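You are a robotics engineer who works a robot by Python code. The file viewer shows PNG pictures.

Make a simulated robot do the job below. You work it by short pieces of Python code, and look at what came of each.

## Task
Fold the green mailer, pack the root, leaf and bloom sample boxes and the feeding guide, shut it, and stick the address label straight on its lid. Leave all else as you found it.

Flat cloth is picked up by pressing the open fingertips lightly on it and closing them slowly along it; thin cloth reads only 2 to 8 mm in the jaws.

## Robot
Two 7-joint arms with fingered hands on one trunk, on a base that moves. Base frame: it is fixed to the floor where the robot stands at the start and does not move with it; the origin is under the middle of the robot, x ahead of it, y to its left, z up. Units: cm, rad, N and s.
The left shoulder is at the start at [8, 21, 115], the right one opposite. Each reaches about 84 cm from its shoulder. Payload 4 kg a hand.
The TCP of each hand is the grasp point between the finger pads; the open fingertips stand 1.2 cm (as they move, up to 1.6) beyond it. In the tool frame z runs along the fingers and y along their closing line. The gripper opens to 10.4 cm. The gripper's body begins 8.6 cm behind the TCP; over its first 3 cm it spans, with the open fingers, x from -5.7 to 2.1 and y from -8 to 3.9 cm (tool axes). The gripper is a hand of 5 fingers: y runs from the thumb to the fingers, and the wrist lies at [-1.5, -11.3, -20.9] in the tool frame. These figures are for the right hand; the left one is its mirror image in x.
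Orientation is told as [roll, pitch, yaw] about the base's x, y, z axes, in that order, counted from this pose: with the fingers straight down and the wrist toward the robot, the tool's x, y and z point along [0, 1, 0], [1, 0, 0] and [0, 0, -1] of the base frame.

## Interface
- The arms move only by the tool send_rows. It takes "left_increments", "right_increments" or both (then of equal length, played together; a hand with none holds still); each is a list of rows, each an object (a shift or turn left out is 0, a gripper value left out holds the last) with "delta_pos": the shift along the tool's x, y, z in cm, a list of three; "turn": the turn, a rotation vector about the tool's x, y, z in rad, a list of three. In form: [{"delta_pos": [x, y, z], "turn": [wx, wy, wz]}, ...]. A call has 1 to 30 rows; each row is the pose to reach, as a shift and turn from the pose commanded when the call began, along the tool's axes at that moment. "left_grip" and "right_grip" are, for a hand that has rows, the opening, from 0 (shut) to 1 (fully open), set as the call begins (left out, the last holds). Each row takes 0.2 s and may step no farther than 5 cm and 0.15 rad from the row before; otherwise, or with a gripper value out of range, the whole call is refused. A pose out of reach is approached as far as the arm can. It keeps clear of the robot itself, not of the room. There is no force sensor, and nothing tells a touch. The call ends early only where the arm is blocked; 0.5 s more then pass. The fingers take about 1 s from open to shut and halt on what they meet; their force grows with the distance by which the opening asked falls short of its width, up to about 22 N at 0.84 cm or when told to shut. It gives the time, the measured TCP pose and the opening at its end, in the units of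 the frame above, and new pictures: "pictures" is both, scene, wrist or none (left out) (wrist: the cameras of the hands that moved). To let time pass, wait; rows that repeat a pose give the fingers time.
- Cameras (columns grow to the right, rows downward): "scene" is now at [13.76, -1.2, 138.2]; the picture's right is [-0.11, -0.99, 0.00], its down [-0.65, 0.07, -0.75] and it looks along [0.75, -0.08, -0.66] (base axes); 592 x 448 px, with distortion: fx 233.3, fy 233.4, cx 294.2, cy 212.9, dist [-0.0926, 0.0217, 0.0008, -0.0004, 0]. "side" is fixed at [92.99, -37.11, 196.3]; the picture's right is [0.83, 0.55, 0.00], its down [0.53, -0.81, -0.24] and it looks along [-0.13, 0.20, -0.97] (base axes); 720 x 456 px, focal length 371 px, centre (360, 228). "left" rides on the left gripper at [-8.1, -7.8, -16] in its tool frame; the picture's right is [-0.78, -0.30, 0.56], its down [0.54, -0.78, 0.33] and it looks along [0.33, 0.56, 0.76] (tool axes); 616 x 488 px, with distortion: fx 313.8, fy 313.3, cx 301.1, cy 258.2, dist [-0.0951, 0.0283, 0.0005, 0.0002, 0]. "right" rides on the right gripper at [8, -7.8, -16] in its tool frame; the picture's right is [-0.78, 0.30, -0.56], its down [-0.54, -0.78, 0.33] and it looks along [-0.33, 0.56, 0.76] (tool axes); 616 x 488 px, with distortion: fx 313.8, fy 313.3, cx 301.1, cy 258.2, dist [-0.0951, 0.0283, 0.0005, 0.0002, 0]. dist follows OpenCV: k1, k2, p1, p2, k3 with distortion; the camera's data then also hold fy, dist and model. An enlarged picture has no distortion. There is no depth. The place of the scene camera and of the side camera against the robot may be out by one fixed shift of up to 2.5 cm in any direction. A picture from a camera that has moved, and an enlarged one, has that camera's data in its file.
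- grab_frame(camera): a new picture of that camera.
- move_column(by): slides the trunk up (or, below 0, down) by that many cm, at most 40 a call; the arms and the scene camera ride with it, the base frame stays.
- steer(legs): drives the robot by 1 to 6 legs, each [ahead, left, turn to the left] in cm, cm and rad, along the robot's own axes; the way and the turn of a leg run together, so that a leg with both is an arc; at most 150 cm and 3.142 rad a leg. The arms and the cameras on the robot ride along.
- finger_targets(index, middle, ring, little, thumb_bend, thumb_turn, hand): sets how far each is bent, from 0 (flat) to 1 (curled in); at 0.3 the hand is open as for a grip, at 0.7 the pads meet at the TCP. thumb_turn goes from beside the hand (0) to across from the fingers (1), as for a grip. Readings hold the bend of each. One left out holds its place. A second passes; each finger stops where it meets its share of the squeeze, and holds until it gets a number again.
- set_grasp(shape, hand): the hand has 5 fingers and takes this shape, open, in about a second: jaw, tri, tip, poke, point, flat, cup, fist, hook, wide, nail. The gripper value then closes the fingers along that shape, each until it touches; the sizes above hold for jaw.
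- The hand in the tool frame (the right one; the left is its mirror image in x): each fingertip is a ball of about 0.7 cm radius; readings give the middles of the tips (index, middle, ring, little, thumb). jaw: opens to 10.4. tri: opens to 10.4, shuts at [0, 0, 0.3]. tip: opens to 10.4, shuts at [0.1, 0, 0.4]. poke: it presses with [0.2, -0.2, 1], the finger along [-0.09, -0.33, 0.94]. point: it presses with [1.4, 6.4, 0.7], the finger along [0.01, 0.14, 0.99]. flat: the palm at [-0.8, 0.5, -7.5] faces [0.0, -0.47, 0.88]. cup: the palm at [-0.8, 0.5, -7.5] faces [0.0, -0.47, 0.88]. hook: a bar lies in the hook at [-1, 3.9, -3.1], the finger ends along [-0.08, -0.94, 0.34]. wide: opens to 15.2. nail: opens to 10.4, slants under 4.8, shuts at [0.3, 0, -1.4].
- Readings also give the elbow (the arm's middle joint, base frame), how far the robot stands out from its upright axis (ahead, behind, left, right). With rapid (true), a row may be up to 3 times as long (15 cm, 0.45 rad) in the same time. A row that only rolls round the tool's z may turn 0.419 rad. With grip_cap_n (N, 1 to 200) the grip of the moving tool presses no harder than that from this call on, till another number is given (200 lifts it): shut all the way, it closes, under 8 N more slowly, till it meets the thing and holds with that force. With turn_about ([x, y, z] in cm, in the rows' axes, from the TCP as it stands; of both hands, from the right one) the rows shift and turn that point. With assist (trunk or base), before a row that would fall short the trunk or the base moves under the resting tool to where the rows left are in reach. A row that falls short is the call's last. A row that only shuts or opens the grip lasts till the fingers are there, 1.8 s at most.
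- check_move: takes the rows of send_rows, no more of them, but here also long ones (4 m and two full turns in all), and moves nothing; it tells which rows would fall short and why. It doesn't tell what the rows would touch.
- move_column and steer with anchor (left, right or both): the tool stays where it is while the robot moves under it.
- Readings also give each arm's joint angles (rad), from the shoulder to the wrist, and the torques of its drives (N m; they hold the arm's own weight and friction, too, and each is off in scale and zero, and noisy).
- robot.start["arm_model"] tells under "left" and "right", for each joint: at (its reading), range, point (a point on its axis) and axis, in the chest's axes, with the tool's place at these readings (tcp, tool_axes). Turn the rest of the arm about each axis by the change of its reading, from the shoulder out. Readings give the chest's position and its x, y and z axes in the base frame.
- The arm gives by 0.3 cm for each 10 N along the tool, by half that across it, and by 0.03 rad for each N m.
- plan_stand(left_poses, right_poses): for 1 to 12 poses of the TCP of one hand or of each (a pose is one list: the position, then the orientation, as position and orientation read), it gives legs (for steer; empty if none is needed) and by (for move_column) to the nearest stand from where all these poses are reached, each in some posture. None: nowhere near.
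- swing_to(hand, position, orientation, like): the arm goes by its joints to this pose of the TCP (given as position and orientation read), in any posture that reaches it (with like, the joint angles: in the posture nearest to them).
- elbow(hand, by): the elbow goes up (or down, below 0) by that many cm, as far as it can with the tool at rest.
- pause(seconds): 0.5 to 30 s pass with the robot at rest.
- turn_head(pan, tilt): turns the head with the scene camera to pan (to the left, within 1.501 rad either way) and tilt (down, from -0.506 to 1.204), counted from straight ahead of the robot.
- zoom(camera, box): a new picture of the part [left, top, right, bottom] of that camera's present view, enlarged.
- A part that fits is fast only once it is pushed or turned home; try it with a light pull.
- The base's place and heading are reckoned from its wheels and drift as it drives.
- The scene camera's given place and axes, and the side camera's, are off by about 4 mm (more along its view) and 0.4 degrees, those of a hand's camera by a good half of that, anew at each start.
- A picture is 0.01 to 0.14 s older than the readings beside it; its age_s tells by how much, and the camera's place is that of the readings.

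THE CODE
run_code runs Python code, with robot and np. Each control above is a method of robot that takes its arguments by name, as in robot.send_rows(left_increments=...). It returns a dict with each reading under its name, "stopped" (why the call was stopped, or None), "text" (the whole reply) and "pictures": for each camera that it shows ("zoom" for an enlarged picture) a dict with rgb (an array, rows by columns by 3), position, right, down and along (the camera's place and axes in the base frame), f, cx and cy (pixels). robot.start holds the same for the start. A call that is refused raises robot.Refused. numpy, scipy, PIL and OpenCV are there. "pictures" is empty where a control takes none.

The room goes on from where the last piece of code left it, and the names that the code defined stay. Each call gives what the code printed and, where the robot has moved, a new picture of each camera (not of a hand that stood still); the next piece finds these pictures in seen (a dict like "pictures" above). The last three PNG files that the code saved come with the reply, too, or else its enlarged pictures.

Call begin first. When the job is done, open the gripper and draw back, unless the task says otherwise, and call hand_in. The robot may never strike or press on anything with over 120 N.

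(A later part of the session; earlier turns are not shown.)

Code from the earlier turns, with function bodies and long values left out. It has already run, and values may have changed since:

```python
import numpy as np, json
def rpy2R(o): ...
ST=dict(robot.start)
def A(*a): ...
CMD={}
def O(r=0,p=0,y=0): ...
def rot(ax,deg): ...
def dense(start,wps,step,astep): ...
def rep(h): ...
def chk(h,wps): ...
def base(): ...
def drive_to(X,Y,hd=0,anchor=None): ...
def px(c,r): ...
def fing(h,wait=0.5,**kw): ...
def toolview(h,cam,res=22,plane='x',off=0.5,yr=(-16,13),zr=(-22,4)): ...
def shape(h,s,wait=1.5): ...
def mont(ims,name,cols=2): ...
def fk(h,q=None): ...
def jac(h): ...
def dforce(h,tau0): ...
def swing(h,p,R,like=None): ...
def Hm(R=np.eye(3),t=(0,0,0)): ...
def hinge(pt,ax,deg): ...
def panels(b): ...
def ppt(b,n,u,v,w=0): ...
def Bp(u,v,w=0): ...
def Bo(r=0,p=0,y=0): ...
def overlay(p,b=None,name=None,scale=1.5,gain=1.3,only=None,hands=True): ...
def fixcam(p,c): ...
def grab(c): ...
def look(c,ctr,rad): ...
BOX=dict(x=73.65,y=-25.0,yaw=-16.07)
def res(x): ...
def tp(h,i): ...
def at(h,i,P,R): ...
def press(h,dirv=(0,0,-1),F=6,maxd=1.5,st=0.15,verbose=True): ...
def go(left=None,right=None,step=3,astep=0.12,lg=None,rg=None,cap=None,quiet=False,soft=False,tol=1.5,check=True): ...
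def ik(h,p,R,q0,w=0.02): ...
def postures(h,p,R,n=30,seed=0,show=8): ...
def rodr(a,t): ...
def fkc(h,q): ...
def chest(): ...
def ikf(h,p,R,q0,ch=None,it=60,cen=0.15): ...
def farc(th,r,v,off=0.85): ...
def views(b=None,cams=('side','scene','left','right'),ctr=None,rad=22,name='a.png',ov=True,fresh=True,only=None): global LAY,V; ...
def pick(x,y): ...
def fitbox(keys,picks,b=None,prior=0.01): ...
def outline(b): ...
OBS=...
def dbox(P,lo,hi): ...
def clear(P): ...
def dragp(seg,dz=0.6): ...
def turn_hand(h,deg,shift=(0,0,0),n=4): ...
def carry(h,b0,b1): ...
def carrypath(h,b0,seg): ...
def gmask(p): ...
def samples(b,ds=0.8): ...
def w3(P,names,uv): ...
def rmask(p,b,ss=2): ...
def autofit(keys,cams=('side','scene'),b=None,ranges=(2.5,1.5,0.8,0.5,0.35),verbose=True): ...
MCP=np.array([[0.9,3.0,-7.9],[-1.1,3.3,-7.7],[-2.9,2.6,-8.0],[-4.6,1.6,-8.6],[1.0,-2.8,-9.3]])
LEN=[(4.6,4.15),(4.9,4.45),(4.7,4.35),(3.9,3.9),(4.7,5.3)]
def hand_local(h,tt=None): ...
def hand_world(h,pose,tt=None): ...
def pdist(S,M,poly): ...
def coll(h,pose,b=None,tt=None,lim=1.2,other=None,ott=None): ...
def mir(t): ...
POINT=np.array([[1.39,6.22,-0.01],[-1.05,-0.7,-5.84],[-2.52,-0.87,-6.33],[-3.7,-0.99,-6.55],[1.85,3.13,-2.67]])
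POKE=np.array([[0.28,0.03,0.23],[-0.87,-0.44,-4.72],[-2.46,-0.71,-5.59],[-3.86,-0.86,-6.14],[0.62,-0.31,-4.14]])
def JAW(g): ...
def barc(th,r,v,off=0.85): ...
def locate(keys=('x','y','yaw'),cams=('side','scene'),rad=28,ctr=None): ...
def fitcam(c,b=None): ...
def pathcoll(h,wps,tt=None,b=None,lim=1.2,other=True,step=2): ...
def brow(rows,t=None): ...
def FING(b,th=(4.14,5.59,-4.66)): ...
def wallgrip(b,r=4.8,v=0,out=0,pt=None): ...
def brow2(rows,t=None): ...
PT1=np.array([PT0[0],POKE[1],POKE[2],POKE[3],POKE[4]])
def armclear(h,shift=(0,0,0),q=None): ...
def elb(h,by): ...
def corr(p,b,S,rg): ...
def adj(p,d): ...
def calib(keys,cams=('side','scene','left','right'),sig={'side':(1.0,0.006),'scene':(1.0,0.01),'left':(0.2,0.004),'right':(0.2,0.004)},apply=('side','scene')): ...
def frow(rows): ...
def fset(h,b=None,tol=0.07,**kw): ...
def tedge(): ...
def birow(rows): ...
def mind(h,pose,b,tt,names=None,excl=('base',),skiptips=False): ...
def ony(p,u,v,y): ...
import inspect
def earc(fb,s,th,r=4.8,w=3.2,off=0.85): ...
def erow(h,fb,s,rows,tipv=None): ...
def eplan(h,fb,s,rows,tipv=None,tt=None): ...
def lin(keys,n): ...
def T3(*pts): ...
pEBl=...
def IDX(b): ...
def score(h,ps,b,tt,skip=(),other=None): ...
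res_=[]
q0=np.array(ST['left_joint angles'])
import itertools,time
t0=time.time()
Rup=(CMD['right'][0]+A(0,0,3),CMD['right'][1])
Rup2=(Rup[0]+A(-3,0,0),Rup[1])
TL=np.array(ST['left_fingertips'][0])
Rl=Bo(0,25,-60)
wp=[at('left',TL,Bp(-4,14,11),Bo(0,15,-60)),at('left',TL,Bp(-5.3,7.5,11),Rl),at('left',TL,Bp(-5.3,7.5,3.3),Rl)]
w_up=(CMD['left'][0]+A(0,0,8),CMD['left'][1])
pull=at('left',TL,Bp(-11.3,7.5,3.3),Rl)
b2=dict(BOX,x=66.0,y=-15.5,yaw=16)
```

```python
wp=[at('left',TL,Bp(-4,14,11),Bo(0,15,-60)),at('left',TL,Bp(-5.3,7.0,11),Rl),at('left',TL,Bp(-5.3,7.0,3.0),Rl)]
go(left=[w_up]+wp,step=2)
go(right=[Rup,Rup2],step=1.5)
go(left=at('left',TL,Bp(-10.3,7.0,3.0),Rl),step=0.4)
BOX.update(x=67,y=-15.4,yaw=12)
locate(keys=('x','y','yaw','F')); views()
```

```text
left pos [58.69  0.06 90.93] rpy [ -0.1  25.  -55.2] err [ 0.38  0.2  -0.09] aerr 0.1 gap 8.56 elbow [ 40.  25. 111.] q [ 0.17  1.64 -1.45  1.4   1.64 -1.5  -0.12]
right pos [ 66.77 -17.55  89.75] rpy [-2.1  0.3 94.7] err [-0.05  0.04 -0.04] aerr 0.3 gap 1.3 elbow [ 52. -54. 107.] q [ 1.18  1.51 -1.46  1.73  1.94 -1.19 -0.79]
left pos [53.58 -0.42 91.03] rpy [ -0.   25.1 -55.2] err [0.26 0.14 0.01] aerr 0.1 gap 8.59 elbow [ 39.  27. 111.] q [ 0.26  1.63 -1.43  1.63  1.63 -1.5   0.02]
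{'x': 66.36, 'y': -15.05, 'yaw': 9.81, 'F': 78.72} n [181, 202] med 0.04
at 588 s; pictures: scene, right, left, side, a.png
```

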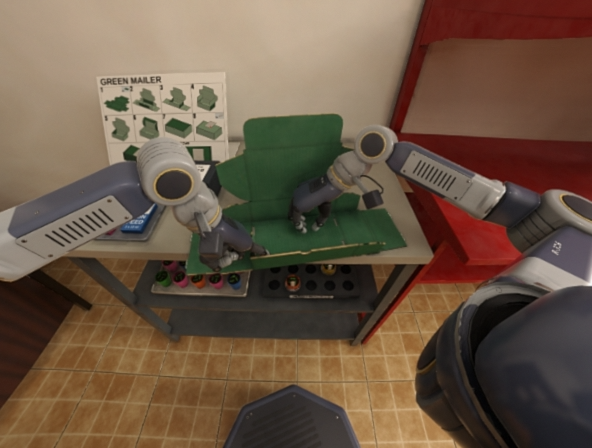

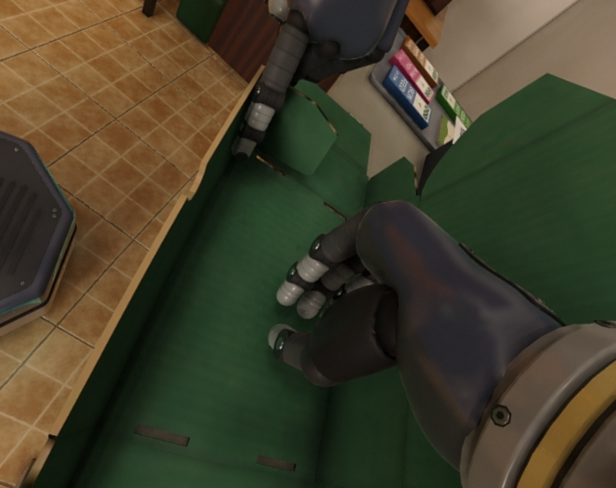

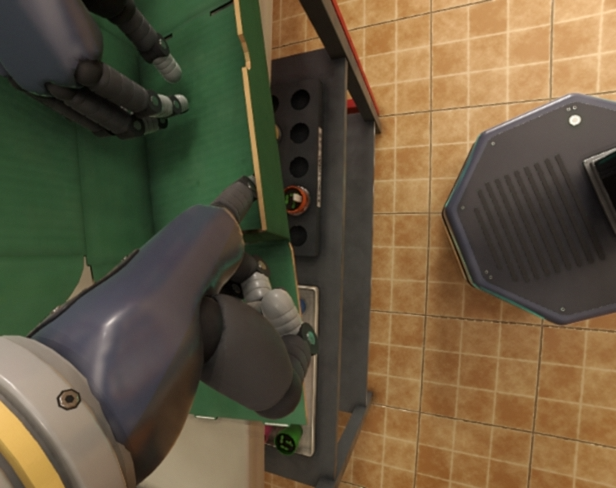

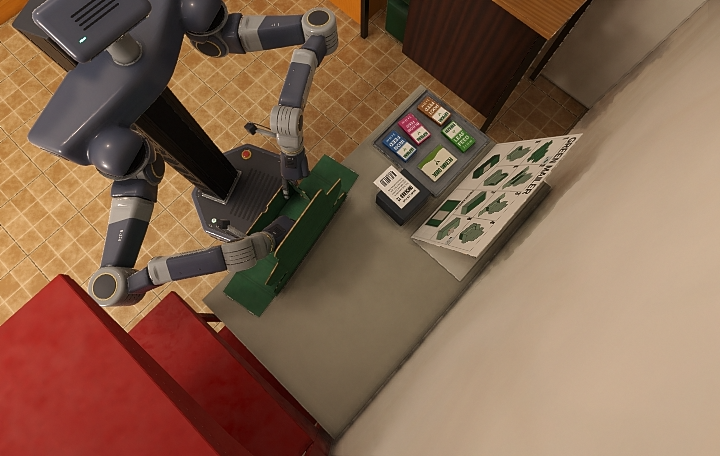

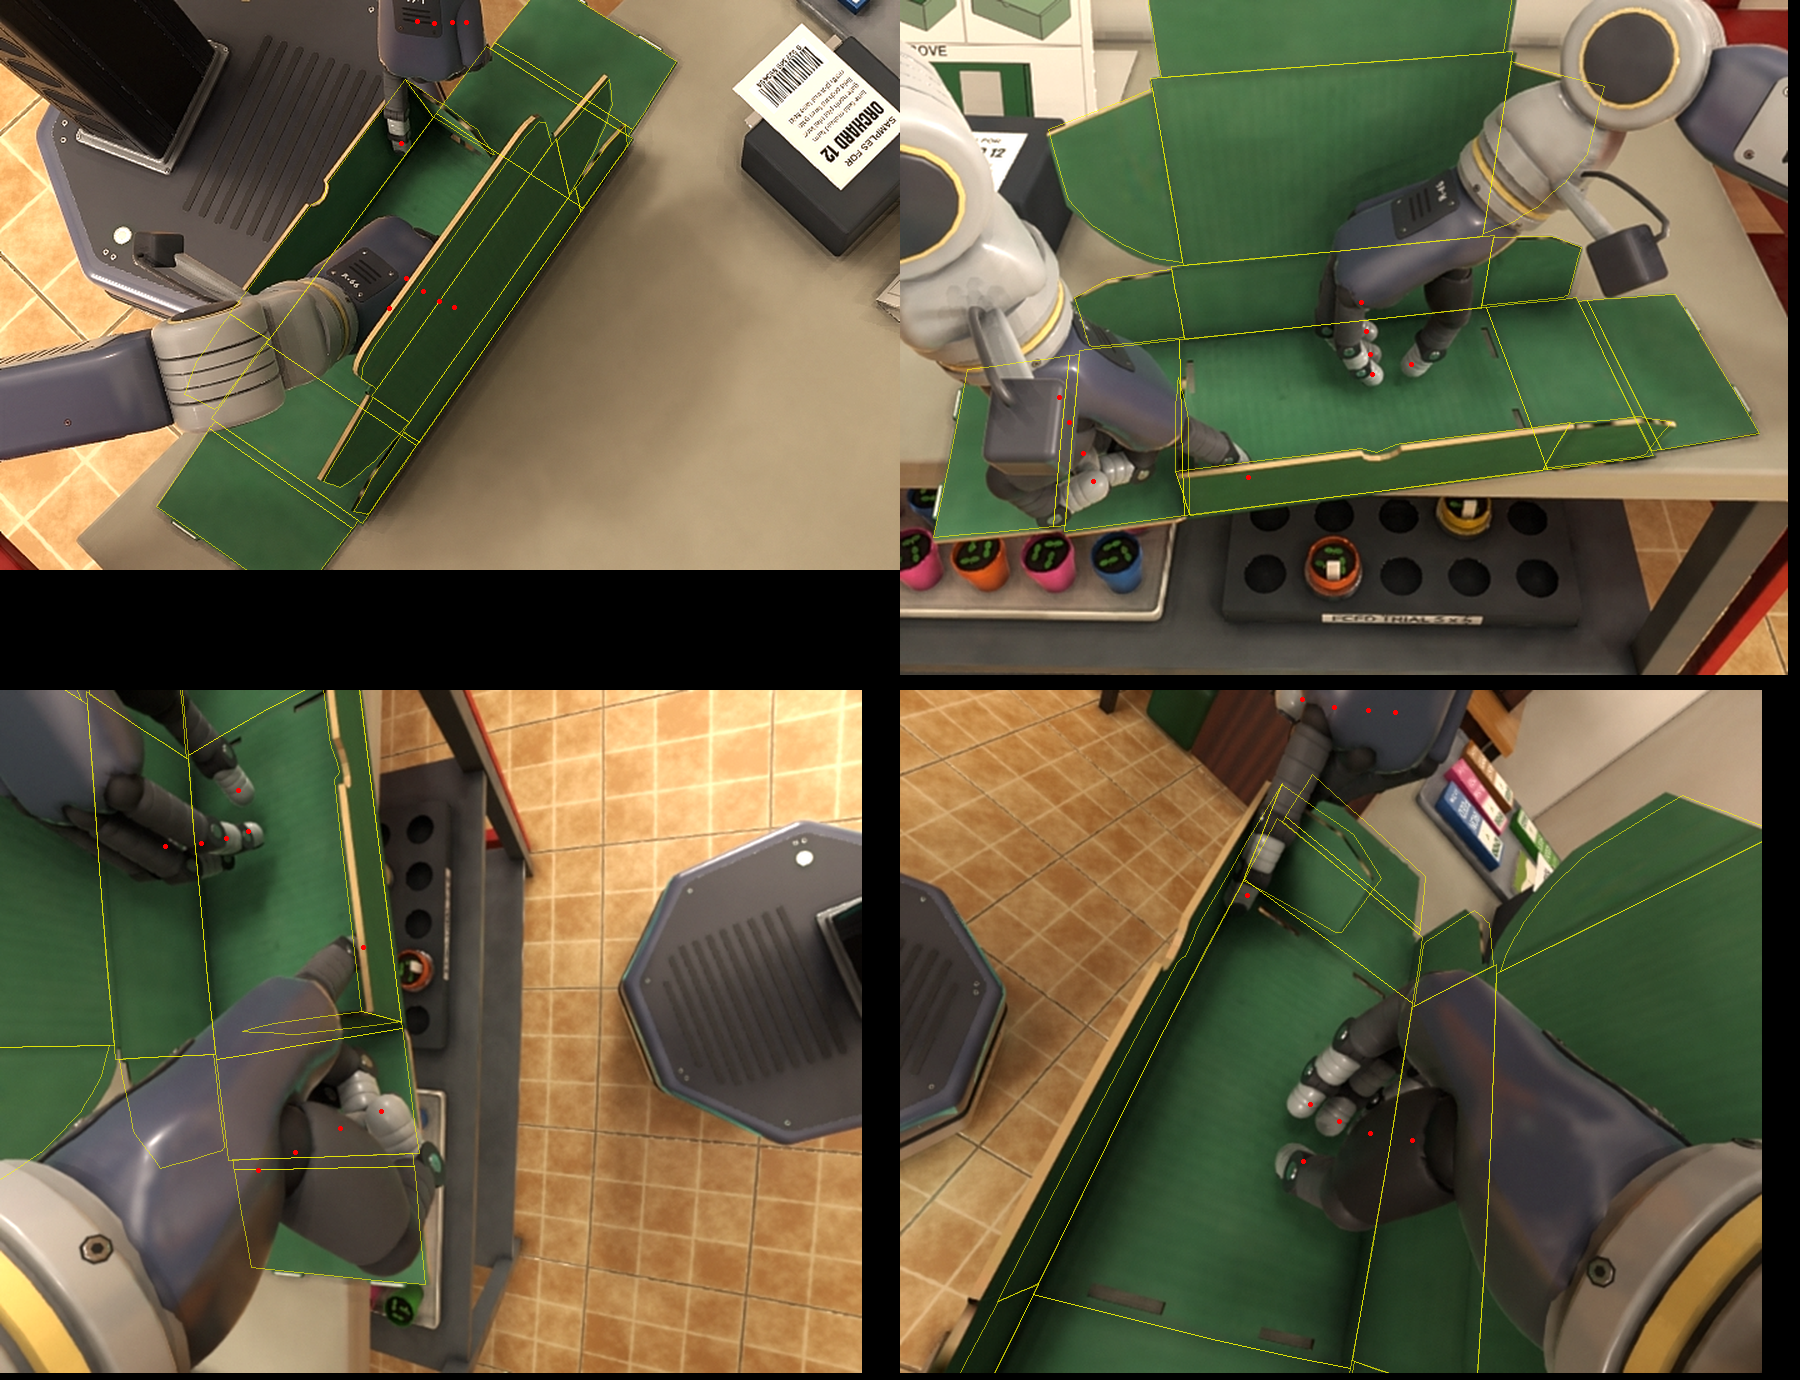

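```python
def hold(h,u=0.2,v=None,F=16,yaw=None,roll=-2,pitch=0,go_=True):
    s=1 if h=='right' else -1; v=-s if v is None else v; yaw=s*90 if yaw is None else yaw
    tt=JAW(0.12) if h=='right' else mir(JAW(0.12))
    ps=at(h,tt[0],Bp(u,v,1.2),rot('z',BOX['yaw'])@rot('y',roll)@O(0,pitch,yaw))
    if go_: go(**{h:[(ps[0]+A(0,0,1.2),ps[1]),ps]},step=1.5,quiet=True); press(h,F=F,maxd=1.8); print(armclear(h))
    return ps
print(coll('right',hold('right',go_=False)))
hold('right')
go(left=[at('left',TL,Bp(-5,7,3.2),CMD['left'][1]),at('left',TL,Bp(-5,7,11),CMD['left'][1]),at('left',TL,Bp(-2,17,10),Bo(0,15,-60))],step=2)
res_=[]; q0=np.array(ST['left_joint angles'])
for bd in (0,0.3):
  tt=mir(IDX(bd))
  for rl,pt,yw in itertools.product((-30,-15,0,15),(-10,0,10,20,30),(-20,-35,-50,-65,-80,-95)):
    R=Bo(rl,pt,yw); s=min(score('left',at('left',tt[0],earc(1,1,th,5.3,3.6),R),dict(BOX,EBl=max(th,0)),tt,('EBl',)) for th in(-8,10))
    if s[0]>0.9:
        ps=at('left',tt[0],earc(1,1,-8,5.3,3.6),R); q,e,m,el=ikf('left',ps[0],R,q0)
        res_.append((round(float(s[0]),2),bd,rl,pt,yw,str(s[1]),round(float(e),1),round(float(m),2)))
res_.sort(reverse=True)
for r in [r for r in res_ if r[6]<0.3][:25]: print(r)
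```

```text
base-indexT 0.3; base-middle2 0.7; L-palm 1.0; TABLE-indexT 0.5
right press [(0.15, 1.8), (0.3, 0.6), (0.45, 4.1), (0.6, 6.4), (0.75, 8.8), (0.9, 13.3), (1.05, 18.6)] tips z [87.08 87.12 87.61 88.87 87.18]
{'shelf': 4.6, 'L': 2.5, 'T': 2.6, 'Dr': 2.2}
left pos [56.42  9.83 96.4 ] rpy [  0.2  15.  -50.2] err [0.29 0.16 0.09] aerr 0.2 gap 8.53 elbow [ 32.  34. 110.] q [ 0.57  1.59 -1.26  1.59  1.69 -1.5  -0.23]
(1.4, 0.3, -30, 30, -20, 'label-ring1', 0.0, 0.49)
(1.39, 0.3, -30, 20, -20, 'EBl-index2', 0.0, 0.63)
(1.33, 0, -30, 30, -35, 'EBl-index1', 0.0, 0.42)
(1.24, 0.3, -30, 10, -20, 'EBl-index2', 0.0, 0.76)
(1.23, 0, -30, 10, -50, 'EBl-index1', 0.0, 0.53)
(1.21, 0, -15, 30, -50, 'EBl-index1', 0.0, 0.36)
(1.17, 0.3, -15, 10, -35, 'EBl-index2', 0.0, 0.67)
(1.15, 0.3, -30, 0, -35, 'label-little1', 0.0, 0.77)
(1.14, 0, -15, 20, -50, 'EBl-index1', 0.0, 0.49)
(1.13, 0, -30, 30, -20, 'EBl-index1', 0.0, 0.53)
(1.13, 0, -30, 20, -35, 'EBl-index1', 0.0, 0.56)
(1.11, 0, -30, 30, -50, 'label-little1', 0.0, 0.28)
(1.11, 0, -30, 0, -50, 'EBl-index1', 0.0, 0.62)
(1.1, 0, -30, 20, -50, 'label-little1', 0.0, 0.42)
(1.08, 0, -15, 30, -35, 'EBl-index1', 0.0, 0.43)
(1.06, 0.3, -30, -10, -35, 'EBl-index2', 0.0, 0.87)
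(1.03, 0.3, -15, 10, -20, 'EBl-index2', 0.0, 0.7)
(1.02, 0, -15, 10, -50, 'EBl-index1', 0.0, 0.62)
(0.98, 0, -15, 20, -35, 'EBl-index1', 0.0, 0.57)
(0.97, 0.3, -30, 0, -20, 'EBl-index2', 0.0, 0.9)
(0.96, 0, -15, 30, -20, 'EBl-index1', 0.0, 0.48)
(0.92, 0.3, -15, 0, -35, 'EBl-index2', 0.0, 0.8)
at 596 s; pictures: scene, right, left, side
```

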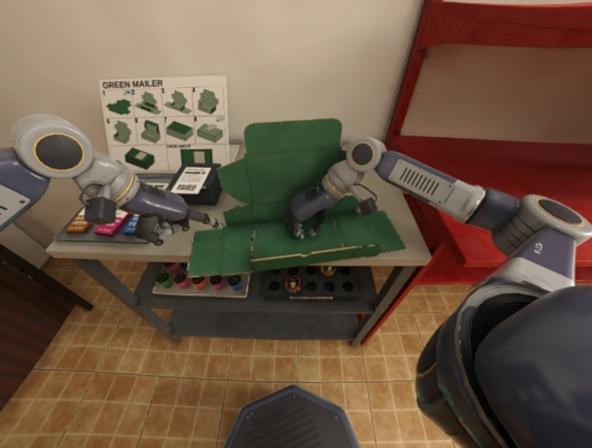

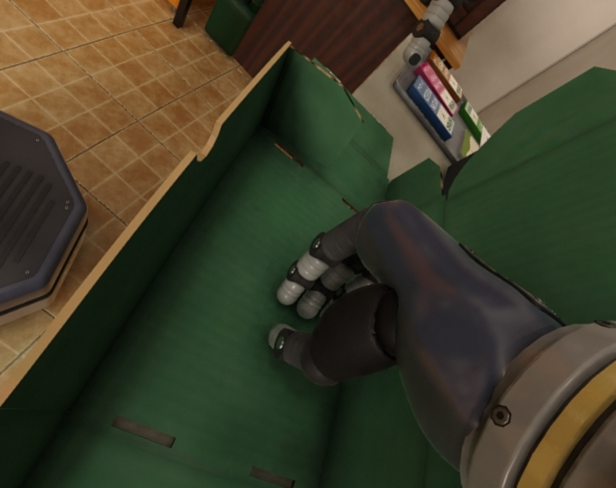

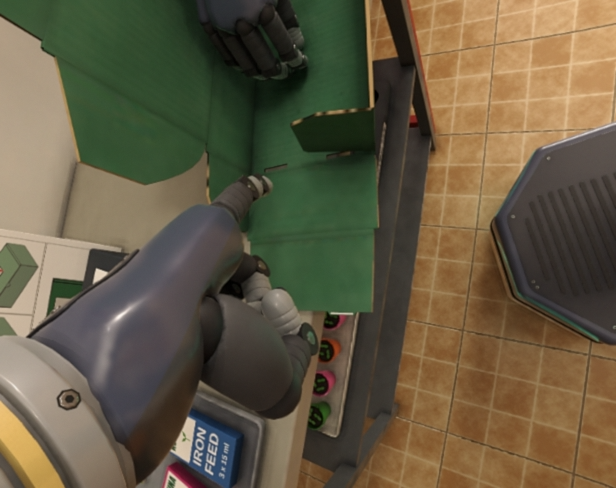

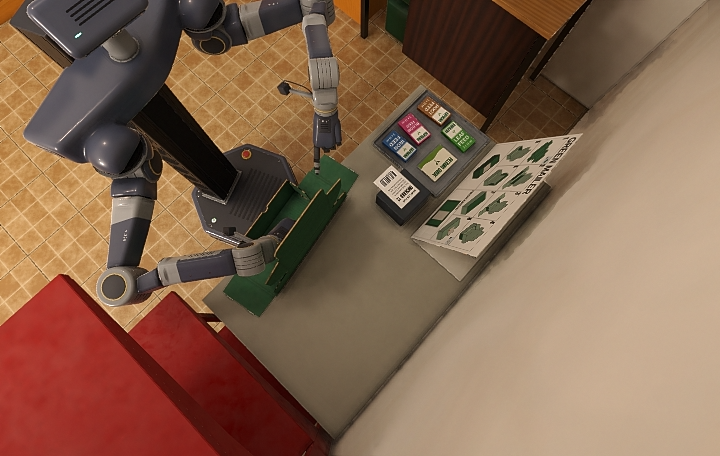

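```python
TL=np.array(ST['left_fingertips'][0])
pEBl=lin([(-10,5.3,3.6,-15,22,-50),(15,5.2,3.5,-15,22,-50),(50,5.0,3.2,-8,18,-52),(90,4.9,3.0,0,15,-52),(143,4.8,3.0,0,15,-45)],13)
R0=Bo(-15,22,-50)
ap=[at('left',TL,Bp(4,19.5,8.5),R0),at('left',TL,Bp(9,18.3,8),R0),at('left',TL,Bp(9.2,17,5),R0)]
pathcoll('left',ap+erow('left',1,1,pEBl[:1],TL),step=1,lim=1.5)
eplan('left',1,1,pEBl,TL)
print(chk('left',ap+erow('left',1,1,pEBl,TL)))
```

```text
12 [65.08 10.68 93.97] EBl-indexT 1.2
  13 [65.19 10.37 93.22] EBl-indexT 1.0; EBl-index2 1.4
  14 [65.29 10.06 92.47] EBl-indexT 1.0; EBl-index2 1.1
  15 [66.2  10.36 92.41] EBl-indexT 1.2; EBl-index2 1.3; LABEL-little1 1.8
  16 [67.11 10.66 92.35] EBl-indexT 1.2; EBl-index2 1.4; LABEL-little1 0.6
  17 [68.02 10.96 92.29] EBl-indexT 1.2; HOLDER-little1 1.3; LABEL-little1 -0.5
  18 [68.93 11.26 92.22] EBl-indexT 1.2; HOLDER-little1 0.1; LABEL-little1 -0.9
  19 [69.84 11.56 92.16] EBl-indexT 1.1; HOLDER-little1 -0.9; LABEL-little2 -0.8
  20 [70.75 11.85 92.1 ] EBl-indexT 1.0; HOLDER-little1 -0.9; LABEL-ring2 -0.8
  21 [71.66 12.15 92.03] EBl-indexT 0.9; HOLDER-little1 -0.9; LABEL-ring2 -0.8; CARD-wrist 0.3
(-10.0, 5.3, 3.6, -15.0, 22.0, -50.0) [71.66 12.15 92.03] ik 85.8 m0.00 [ 40. -10. 109.] EBl-indexT 0.9; HOLDER-little1 -0.9; LABEL-ring2 -0.8; CARD-wrist 0.3 |  {}
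(3.0, 5.25, 3.55, -15.0, 22.0, -50.0) [70.45 12.16 91.98] ik 80.2 m0.00 [ 41.  -9. 110.] EBl-indexT 0.0; EBl-index2 0.6; HOLDER-little1 -0.9; LABEL-ring2 -0.8; CARD-wrist 1.5 |  {}
(16.0, 5.19, 3.49, -14.8, 21.89, -50.06) [69.31 11.9  91.93] ik 74.1 m0.00 [ 42.  -8. 111.] EBl-indexT 0.0; EBl-index2 0.6; HOLDER-little1 -0.9; LABEL-little2 -0.8 |  {}
(29.0, 5.12, 3.38, -12.2, 20.4, -50.8) [68.44 11.37 91.93] ik 69.8 m0.00 [ 42.  -7. 112.] EBl-indexT 0.0; EBl-index2 0.5; HOLDER-little1 -0.5; LABEL-little2 -0.6 |  {}
(42.0, 5.05, 3.27, -9.6, 18.91, -51.54) [67.7  10.62 91.94] ik 52.7 m0.00 [ 44.  -3. 113.] EBl-indexT 0.0; EBl-index2 0.4; HOLDER-palm 0.6; LABEL-little2 0.6 |  {'T': -0.1}
(55.0, 4.99, 3.18, -7.0, 17.62, -52.0) [67.1   9.69 91.99] ik 40.8 m0.00 [ 45.  -0. 114.] EBl-indexT 0.0; EBl-index2 0.3; Dl-palm 1.0; HOLDER-palm 1.9; LABEL-little2 1.9 |  {'T': -0.4}
(68.0, 4.96, 3.11, -4.4, 16.65, -52.0) [66.6   8.63 92.11] ik 30.1 m0.00 [ 46.   2. 114.] EBl-indexT 0.0; EBl-index2 0.2; Dl-palm -0.0 |  {'T': -0.5}
(81.0, 4.92, 3.04, -1.8, 15.68, -52.0) [66.34  7.47 92.22] ik 20.3 m0.00 [ 46.   4. 113.] EBl-indexT 0.0; EBl-index2 0.1; Dl-palm -0.8 |  {'T': -0.1}
(94.0, 4.89, 3.0, 0.0, 15.0, -51.47) [66.23  6.31 92.31] ik 13.1 m0.00 [ 46.   6. 113.] EBl-indexT 0.0; EBl-index2 -0.2; Dl-palm -1.3 |  {'T': 1.0}
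(107.0, 4.87, 3.0, 0.0, 15.0, -49.75) [66.17  5.19 92.31] ik 12.5 m0.00 [ 46.   6. 113.] EBl-indexT 0.0; EBl-index2 -0.3; Dl-palm -1.6 |  {'T': 0.7}
(120.0, 4.84, 3.0, 0.0, 15.0, -48.04) [66.35  4.16 92.31] ik 14.6 m0.00 [ 46.   5. 113.] L-palm 0.9; EBl-indexT 0.0; EBl-index2 -0.5; Dl-palm -1.6 |  {'T': 0.1}
(133.0, 4.82, 3.0, 0.0, 15.0, -46.32) [66.74  3.24 92.31] ik 18.5 m0.00 [ 46.   3. 113.] B-middle1 1.1; L-palm 0.2; EBl-indexT 0.0; EBl-index2 -0.6; Dl-ringT 1.0; Dl-palm -1.5 |  {'T': 0.3}
(143.0, 4.8, 3.0, 0.0, 15.0, -45.0) [67.16  2.65 92.31] ik 22.1 m0.00 [ 46.   2. 114.] B-middle1 0.7; L-palm -0.5; EBl-indexT 0.0; EBl-index1 -0.8; Dl-middleT 0.5; Dl-palm -1.4 |  {'T': 1.2}
left hand would fall short: row 4, 5, 6, 7, 8, 9, 10, 11, 12, 13, 14, 15, 16 (row 4: joint 4 at its end (1 is at the shoulder); short by 4.2 cm and 0.506 rad; no clear posture reaches the last pose from here; it does with the base 10.0 cm ahead and 0.0 to the left; it does with the tool turned by [0.0, -0.436, -0.279] rad about the base axes; with assist the robot looks for a place from which the rows are in reach)
left fingertips at the last pose, as now bent (base frame): [[66.7, -18.5, 89.3], [69.7, -10.8, 95.7], [71.5, -10.5, 95.9], [72.9, -10.4, 96.0], [68.1, -10.9, 95.7]]
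at 596 s; pictures: scene, side
```

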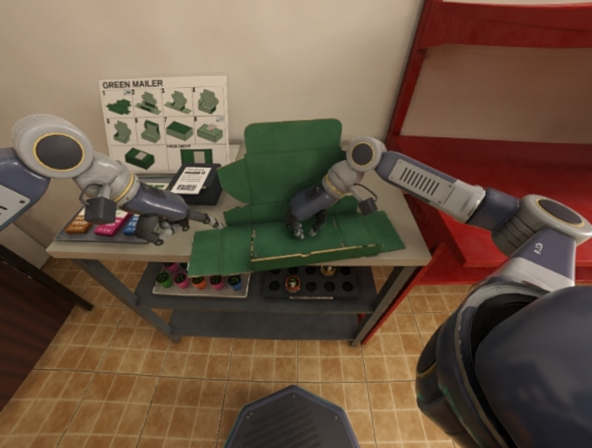

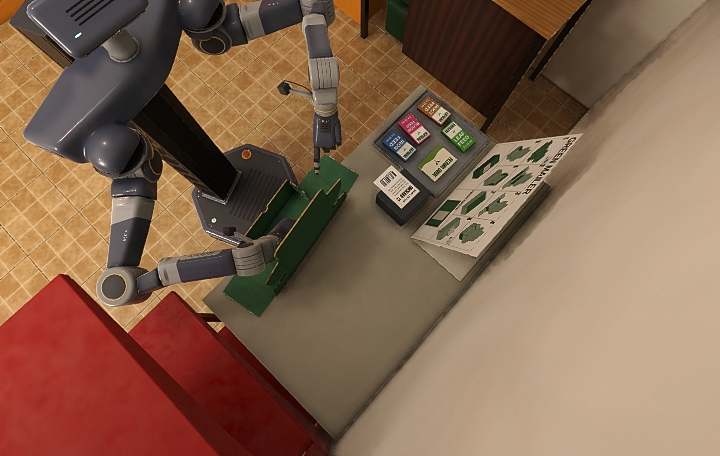

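```python
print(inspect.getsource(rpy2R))
R0=np.array([[0,1,0],[1,0,0],[0,0,-1]],float)
import types
def gl(co):
    s=set(co.co_names)
    for c in co.co_consts:
        if isinstance(c,types.CodeType): s|=gl(c)
    return s
used=set()
for k,v in list(globals().items()):
    if isinstance(v,types.FunctionType) and v.__globals__ is globals(): used|=gl(v.__code__)
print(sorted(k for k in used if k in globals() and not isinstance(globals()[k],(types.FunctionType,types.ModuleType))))
rep('left')
Ra=Bo(-15,22,-50)
ap=[at('left',TL,Bp(4,19.5,8.5),Ra),at('left',TL,Bp(9,18.3,8),Ra),at('left',TL,Bp(9.2,17,5),Ra)]
pathcoll('left',ap+erow('left',1,1,pEBl[:1],TL),step=1,lim=1.5)
eplan('left',1,1,pEBl,TL)
print(chk('left',ap+erow('left',1,1,pEBl,TL)))
```

```text
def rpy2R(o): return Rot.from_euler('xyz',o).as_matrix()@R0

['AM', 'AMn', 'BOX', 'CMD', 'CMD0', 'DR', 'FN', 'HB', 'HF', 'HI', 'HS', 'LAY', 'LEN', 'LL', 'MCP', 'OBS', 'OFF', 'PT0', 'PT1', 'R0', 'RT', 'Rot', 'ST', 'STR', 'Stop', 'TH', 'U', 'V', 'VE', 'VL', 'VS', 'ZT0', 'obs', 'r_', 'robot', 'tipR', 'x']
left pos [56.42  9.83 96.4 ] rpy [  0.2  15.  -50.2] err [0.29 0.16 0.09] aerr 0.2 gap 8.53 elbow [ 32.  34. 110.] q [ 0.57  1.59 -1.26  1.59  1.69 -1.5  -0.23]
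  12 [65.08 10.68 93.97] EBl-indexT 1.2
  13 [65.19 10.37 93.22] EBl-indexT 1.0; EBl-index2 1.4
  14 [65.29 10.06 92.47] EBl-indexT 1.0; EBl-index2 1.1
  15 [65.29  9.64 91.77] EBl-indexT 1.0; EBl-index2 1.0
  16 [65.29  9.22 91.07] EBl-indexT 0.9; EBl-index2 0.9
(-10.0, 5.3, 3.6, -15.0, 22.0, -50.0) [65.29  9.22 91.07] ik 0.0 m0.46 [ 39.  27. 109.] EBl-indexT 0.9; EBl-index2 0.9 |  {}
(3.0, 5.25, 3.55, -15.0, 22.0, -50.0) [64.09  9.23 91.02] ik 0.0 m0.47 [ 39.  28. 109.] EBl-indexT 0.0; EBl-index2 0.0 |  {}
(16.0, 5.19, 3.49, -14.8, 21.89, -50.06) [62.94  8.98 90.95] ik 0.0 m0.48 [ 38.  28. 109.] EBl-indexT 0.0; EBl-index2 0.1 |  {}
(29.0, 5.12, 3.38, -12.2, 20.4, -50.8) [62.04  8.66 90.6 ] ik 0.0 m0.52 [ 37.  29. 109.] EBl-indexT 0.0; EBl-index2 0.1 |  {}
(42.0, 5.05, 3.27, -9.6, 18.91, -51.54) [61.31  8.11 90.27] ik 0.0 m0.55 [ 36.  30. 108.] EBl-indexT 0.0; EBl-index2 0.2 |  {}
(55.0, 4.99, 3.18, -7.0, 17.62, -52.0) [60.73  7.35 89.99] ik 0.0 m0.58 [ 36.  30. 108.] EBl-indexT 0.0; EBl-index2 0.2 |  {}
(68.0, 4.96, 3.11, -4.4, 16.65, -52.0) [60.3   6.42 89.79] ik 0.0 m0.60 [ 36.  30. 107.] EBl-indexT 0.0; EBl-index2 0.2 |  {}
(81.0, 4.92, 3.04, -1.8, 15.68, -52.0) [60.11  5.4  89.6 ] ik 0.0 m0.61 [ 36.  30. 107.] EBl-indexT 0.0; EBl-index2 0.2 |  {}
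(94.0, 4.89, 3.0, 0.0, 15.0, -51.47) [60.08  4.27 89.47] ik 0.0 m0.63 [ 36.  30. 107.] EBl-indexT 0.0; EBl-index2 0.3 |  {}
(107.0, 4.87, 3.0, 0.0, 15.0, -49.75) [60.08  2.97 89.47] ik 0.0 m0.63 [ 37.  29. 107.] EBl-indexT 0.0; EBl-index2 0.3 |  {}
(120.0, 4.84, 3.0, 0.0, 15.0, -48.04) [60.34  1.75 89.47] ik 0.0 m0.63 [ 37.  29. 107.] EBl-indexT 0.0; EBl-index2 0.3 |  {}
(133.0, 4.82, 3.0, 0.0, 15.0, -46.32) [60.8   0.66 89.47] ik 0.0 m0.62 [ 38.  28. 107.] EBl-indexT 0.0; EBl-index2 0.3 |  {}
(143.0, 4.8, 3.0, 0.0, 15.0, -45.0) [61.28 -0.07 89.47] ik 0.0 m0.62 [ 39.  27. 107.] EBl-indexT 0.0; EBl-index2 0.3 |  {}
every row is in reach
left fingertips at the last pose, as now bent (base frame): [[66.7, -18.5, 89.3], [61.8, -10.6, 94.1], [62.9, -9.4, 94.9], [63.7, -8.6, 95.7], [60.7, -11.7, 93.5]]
at 596 s; pictures: scene, side
```

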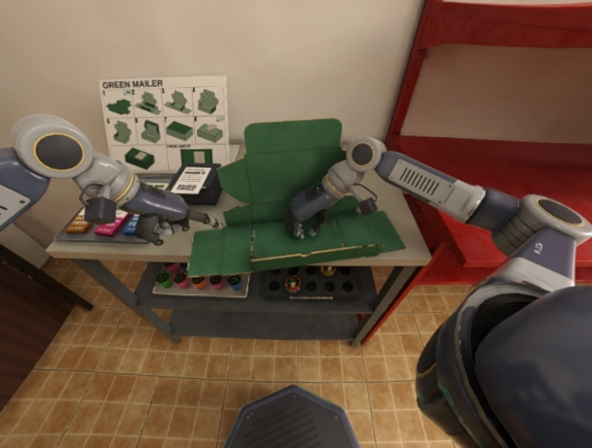

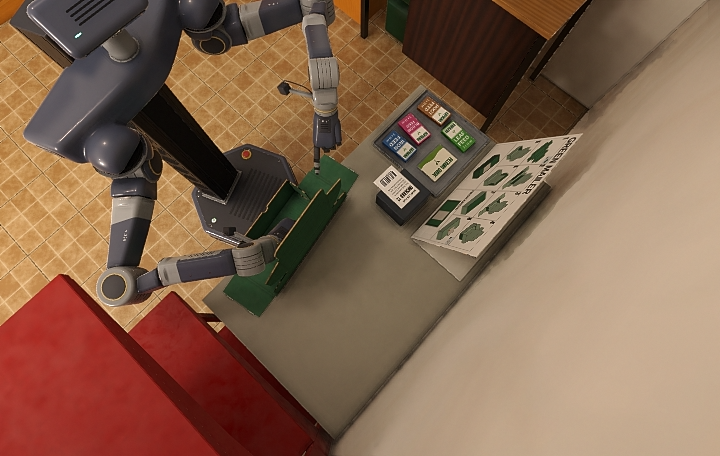

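```python
import copy
_K={k:copy.deepcopy(globals()[k]) for k in ['R0','RT','U','VE','VL','VS','ZT0','HB','HF','HI','HS','LL','STR','TH','MCP','PT0','PT1']}
def guard():
    for k,v in _K.items():
        assert np.shape(globals()[k])==np.shape(v) and np.allclose(globals()[k],v),'clobbered '+k
_go0=go
def go(*a,**k):
    guard(); return _go0(*a,**k)
go(left=ap+erow('left',1,1,pEBl[:1],TL),step=1.5)
p1=grab('left')
go(left=erow('left',1,1,pEBl[1:7],TL),step=0.8)
BOX['EBl']=68
views(ctr=Bp(2,9,3),rad=16)
overlay(p1,dict(BOX,EBl=0),scale=1.4,hands=False).save('b.png')
```

```text
left pos [65.44  9.36 90.93] rpy [-15.2  22.  -40.3] err [ 0.15  0.14 -0.14] aerr 0.2 gap 8.53 elbow [ 40.  27. 109.] q [ 0.23  1.51 -1.33  0.92  1.69 -1.56 -0.27]
left pos [60.57  6.66 89.72] rpy [ -4.2  16.6 -41.5] err [ 0.27  0.24 -0.07] aerr 0.6 gap 8.94 elbow [ 35.  31. 107.] q [ 0.41  1.46 -1.37  1.43  1.53 -1.4  -0.09]
at 603 s; pictures: scene, left, side, a.png, b.png
```

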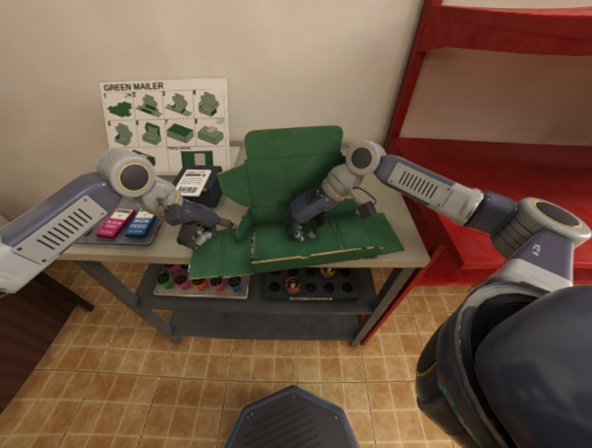

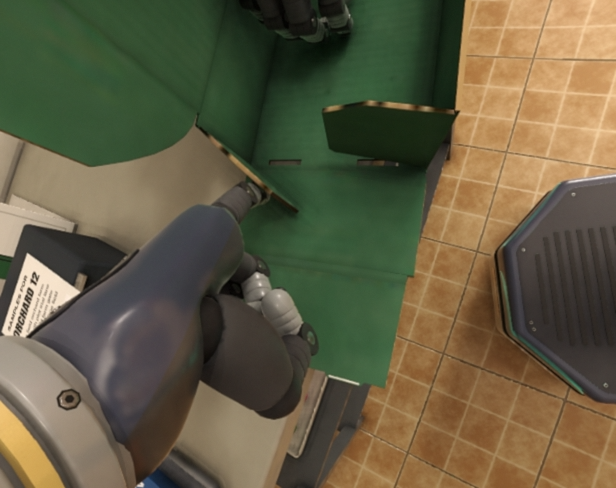

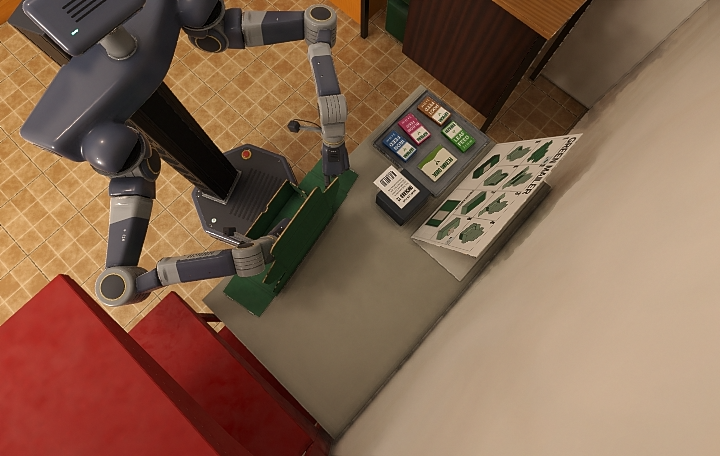

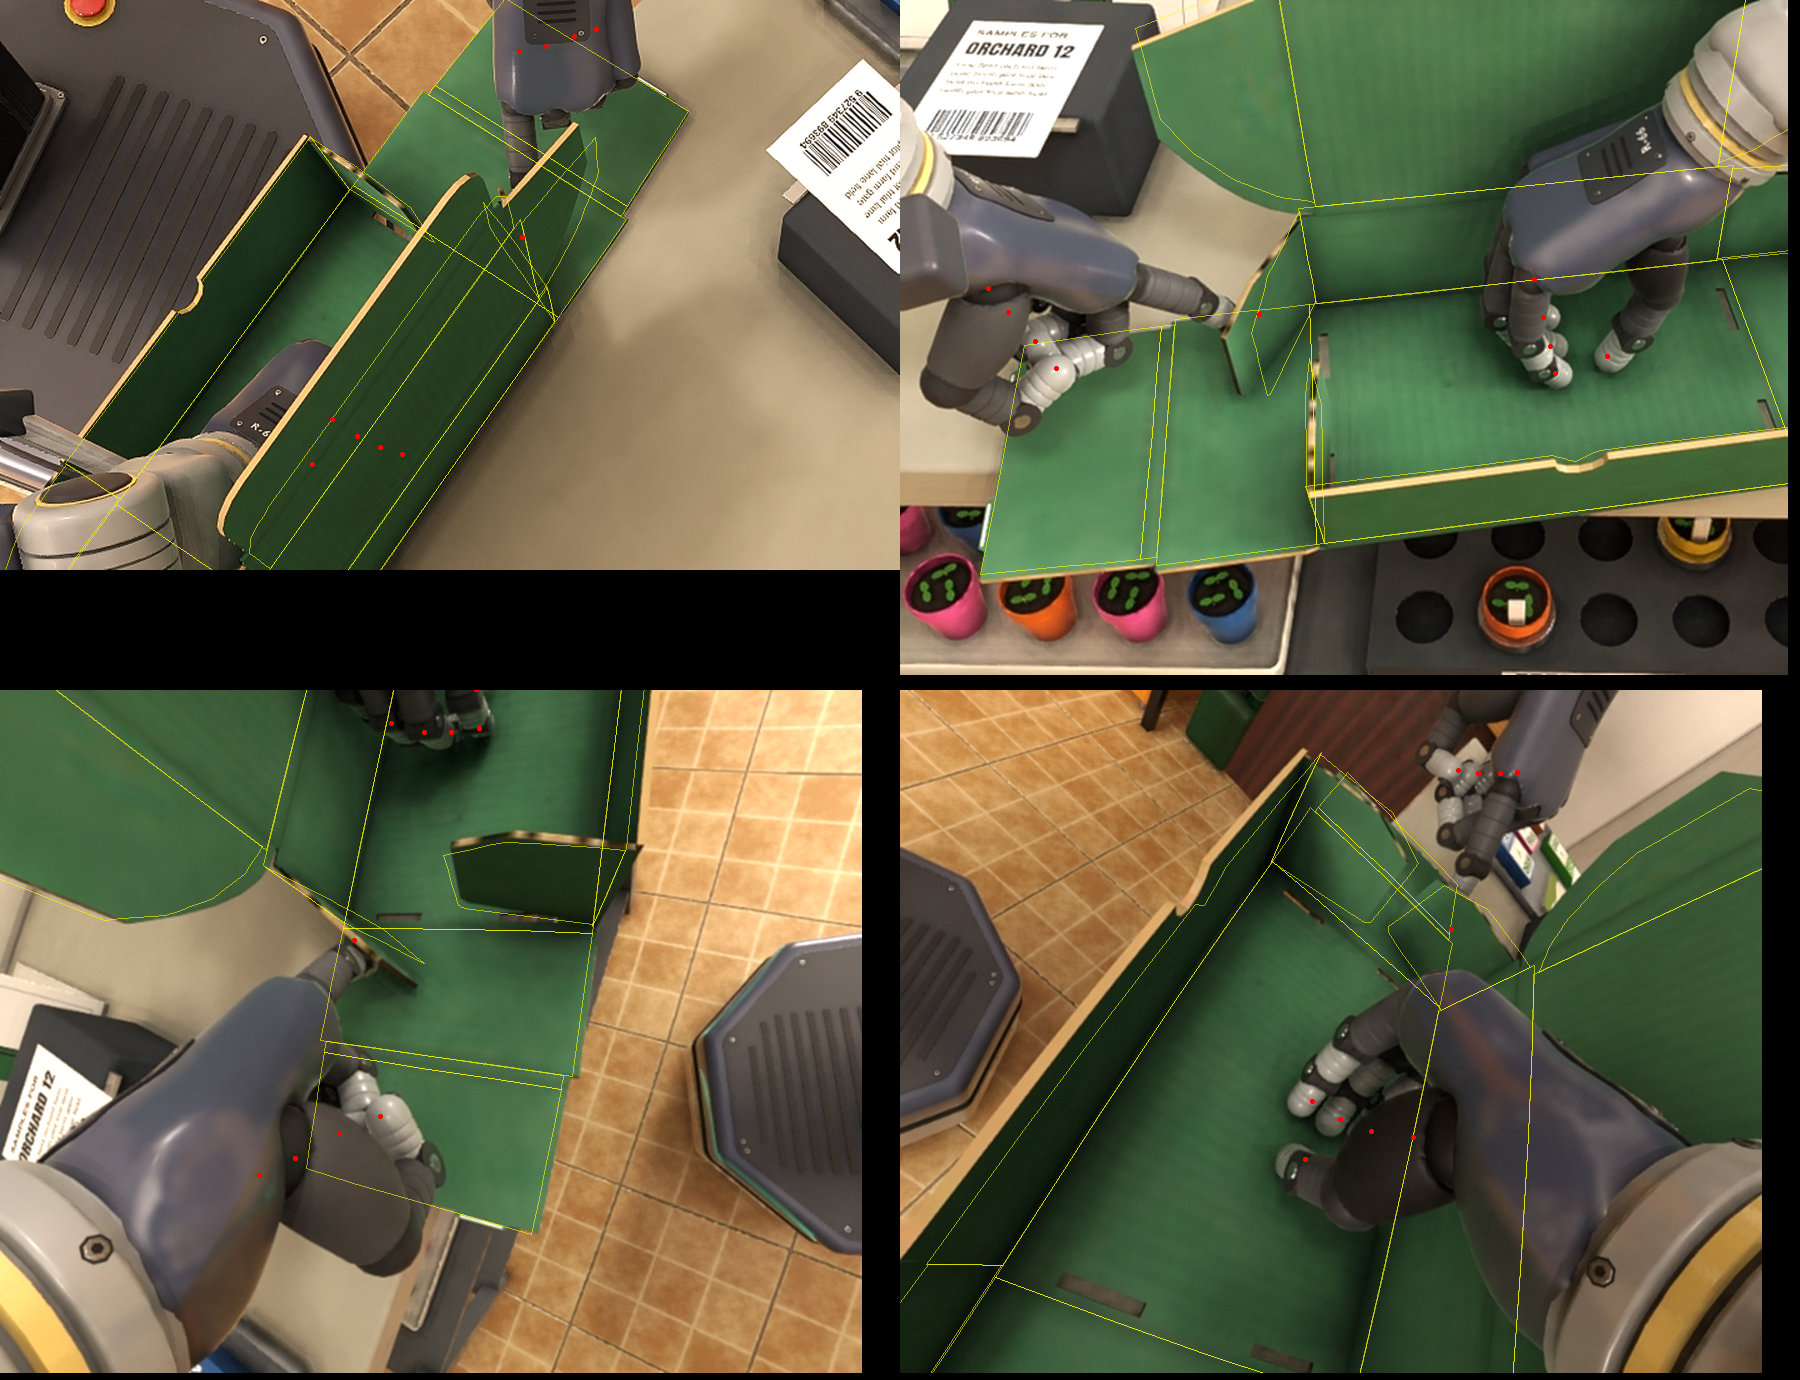

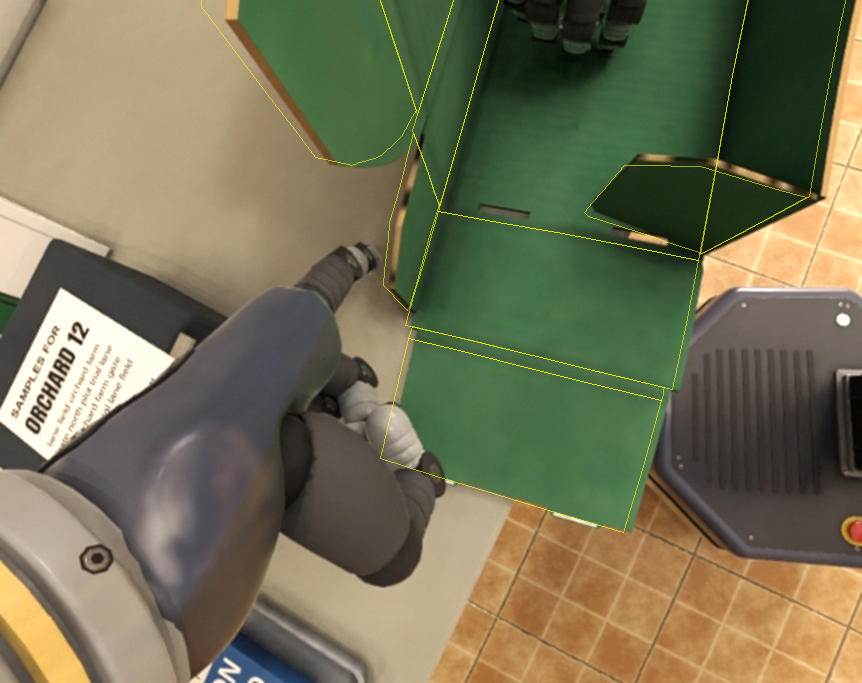

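```python
go(left=erow('left',1,1,pEBl[7:],TL),step=0.8)
BOX['EBl']=143; views(ctr=Bp(2,9,3),rad=16,name='b.png')
go(left=erow('left',1,1,pEBl[::-1][1:7],TL),step=1.0)
BOX['EBl']=92; views(ctr=Bp(2,9,3),rad=16)
```

```text
left pos [61.37 -0.03 89.56] rpy [  0.1  14.9 -35.2] err [0.09 0.03 0.09] aerr 0.2 gap 8.29 elbow [ 39.  28. 108.] q [ 0.26  1.5  -1.42  1.49  1.41 -1.34  0.21]
left pos [60.47  6.54 89.71] rpy [ -4.4  16.7 -41.8] err [ 0.17  0.12 -0.08] aerr 0.4 gap 8.6 elbow [ 35.  31. 107.] q [ 0.41  1.47 -1.37  1.43  1.55 -1.41 -0.09]
at 609 s; pictures: scene, left, side, b.png, a.png
```

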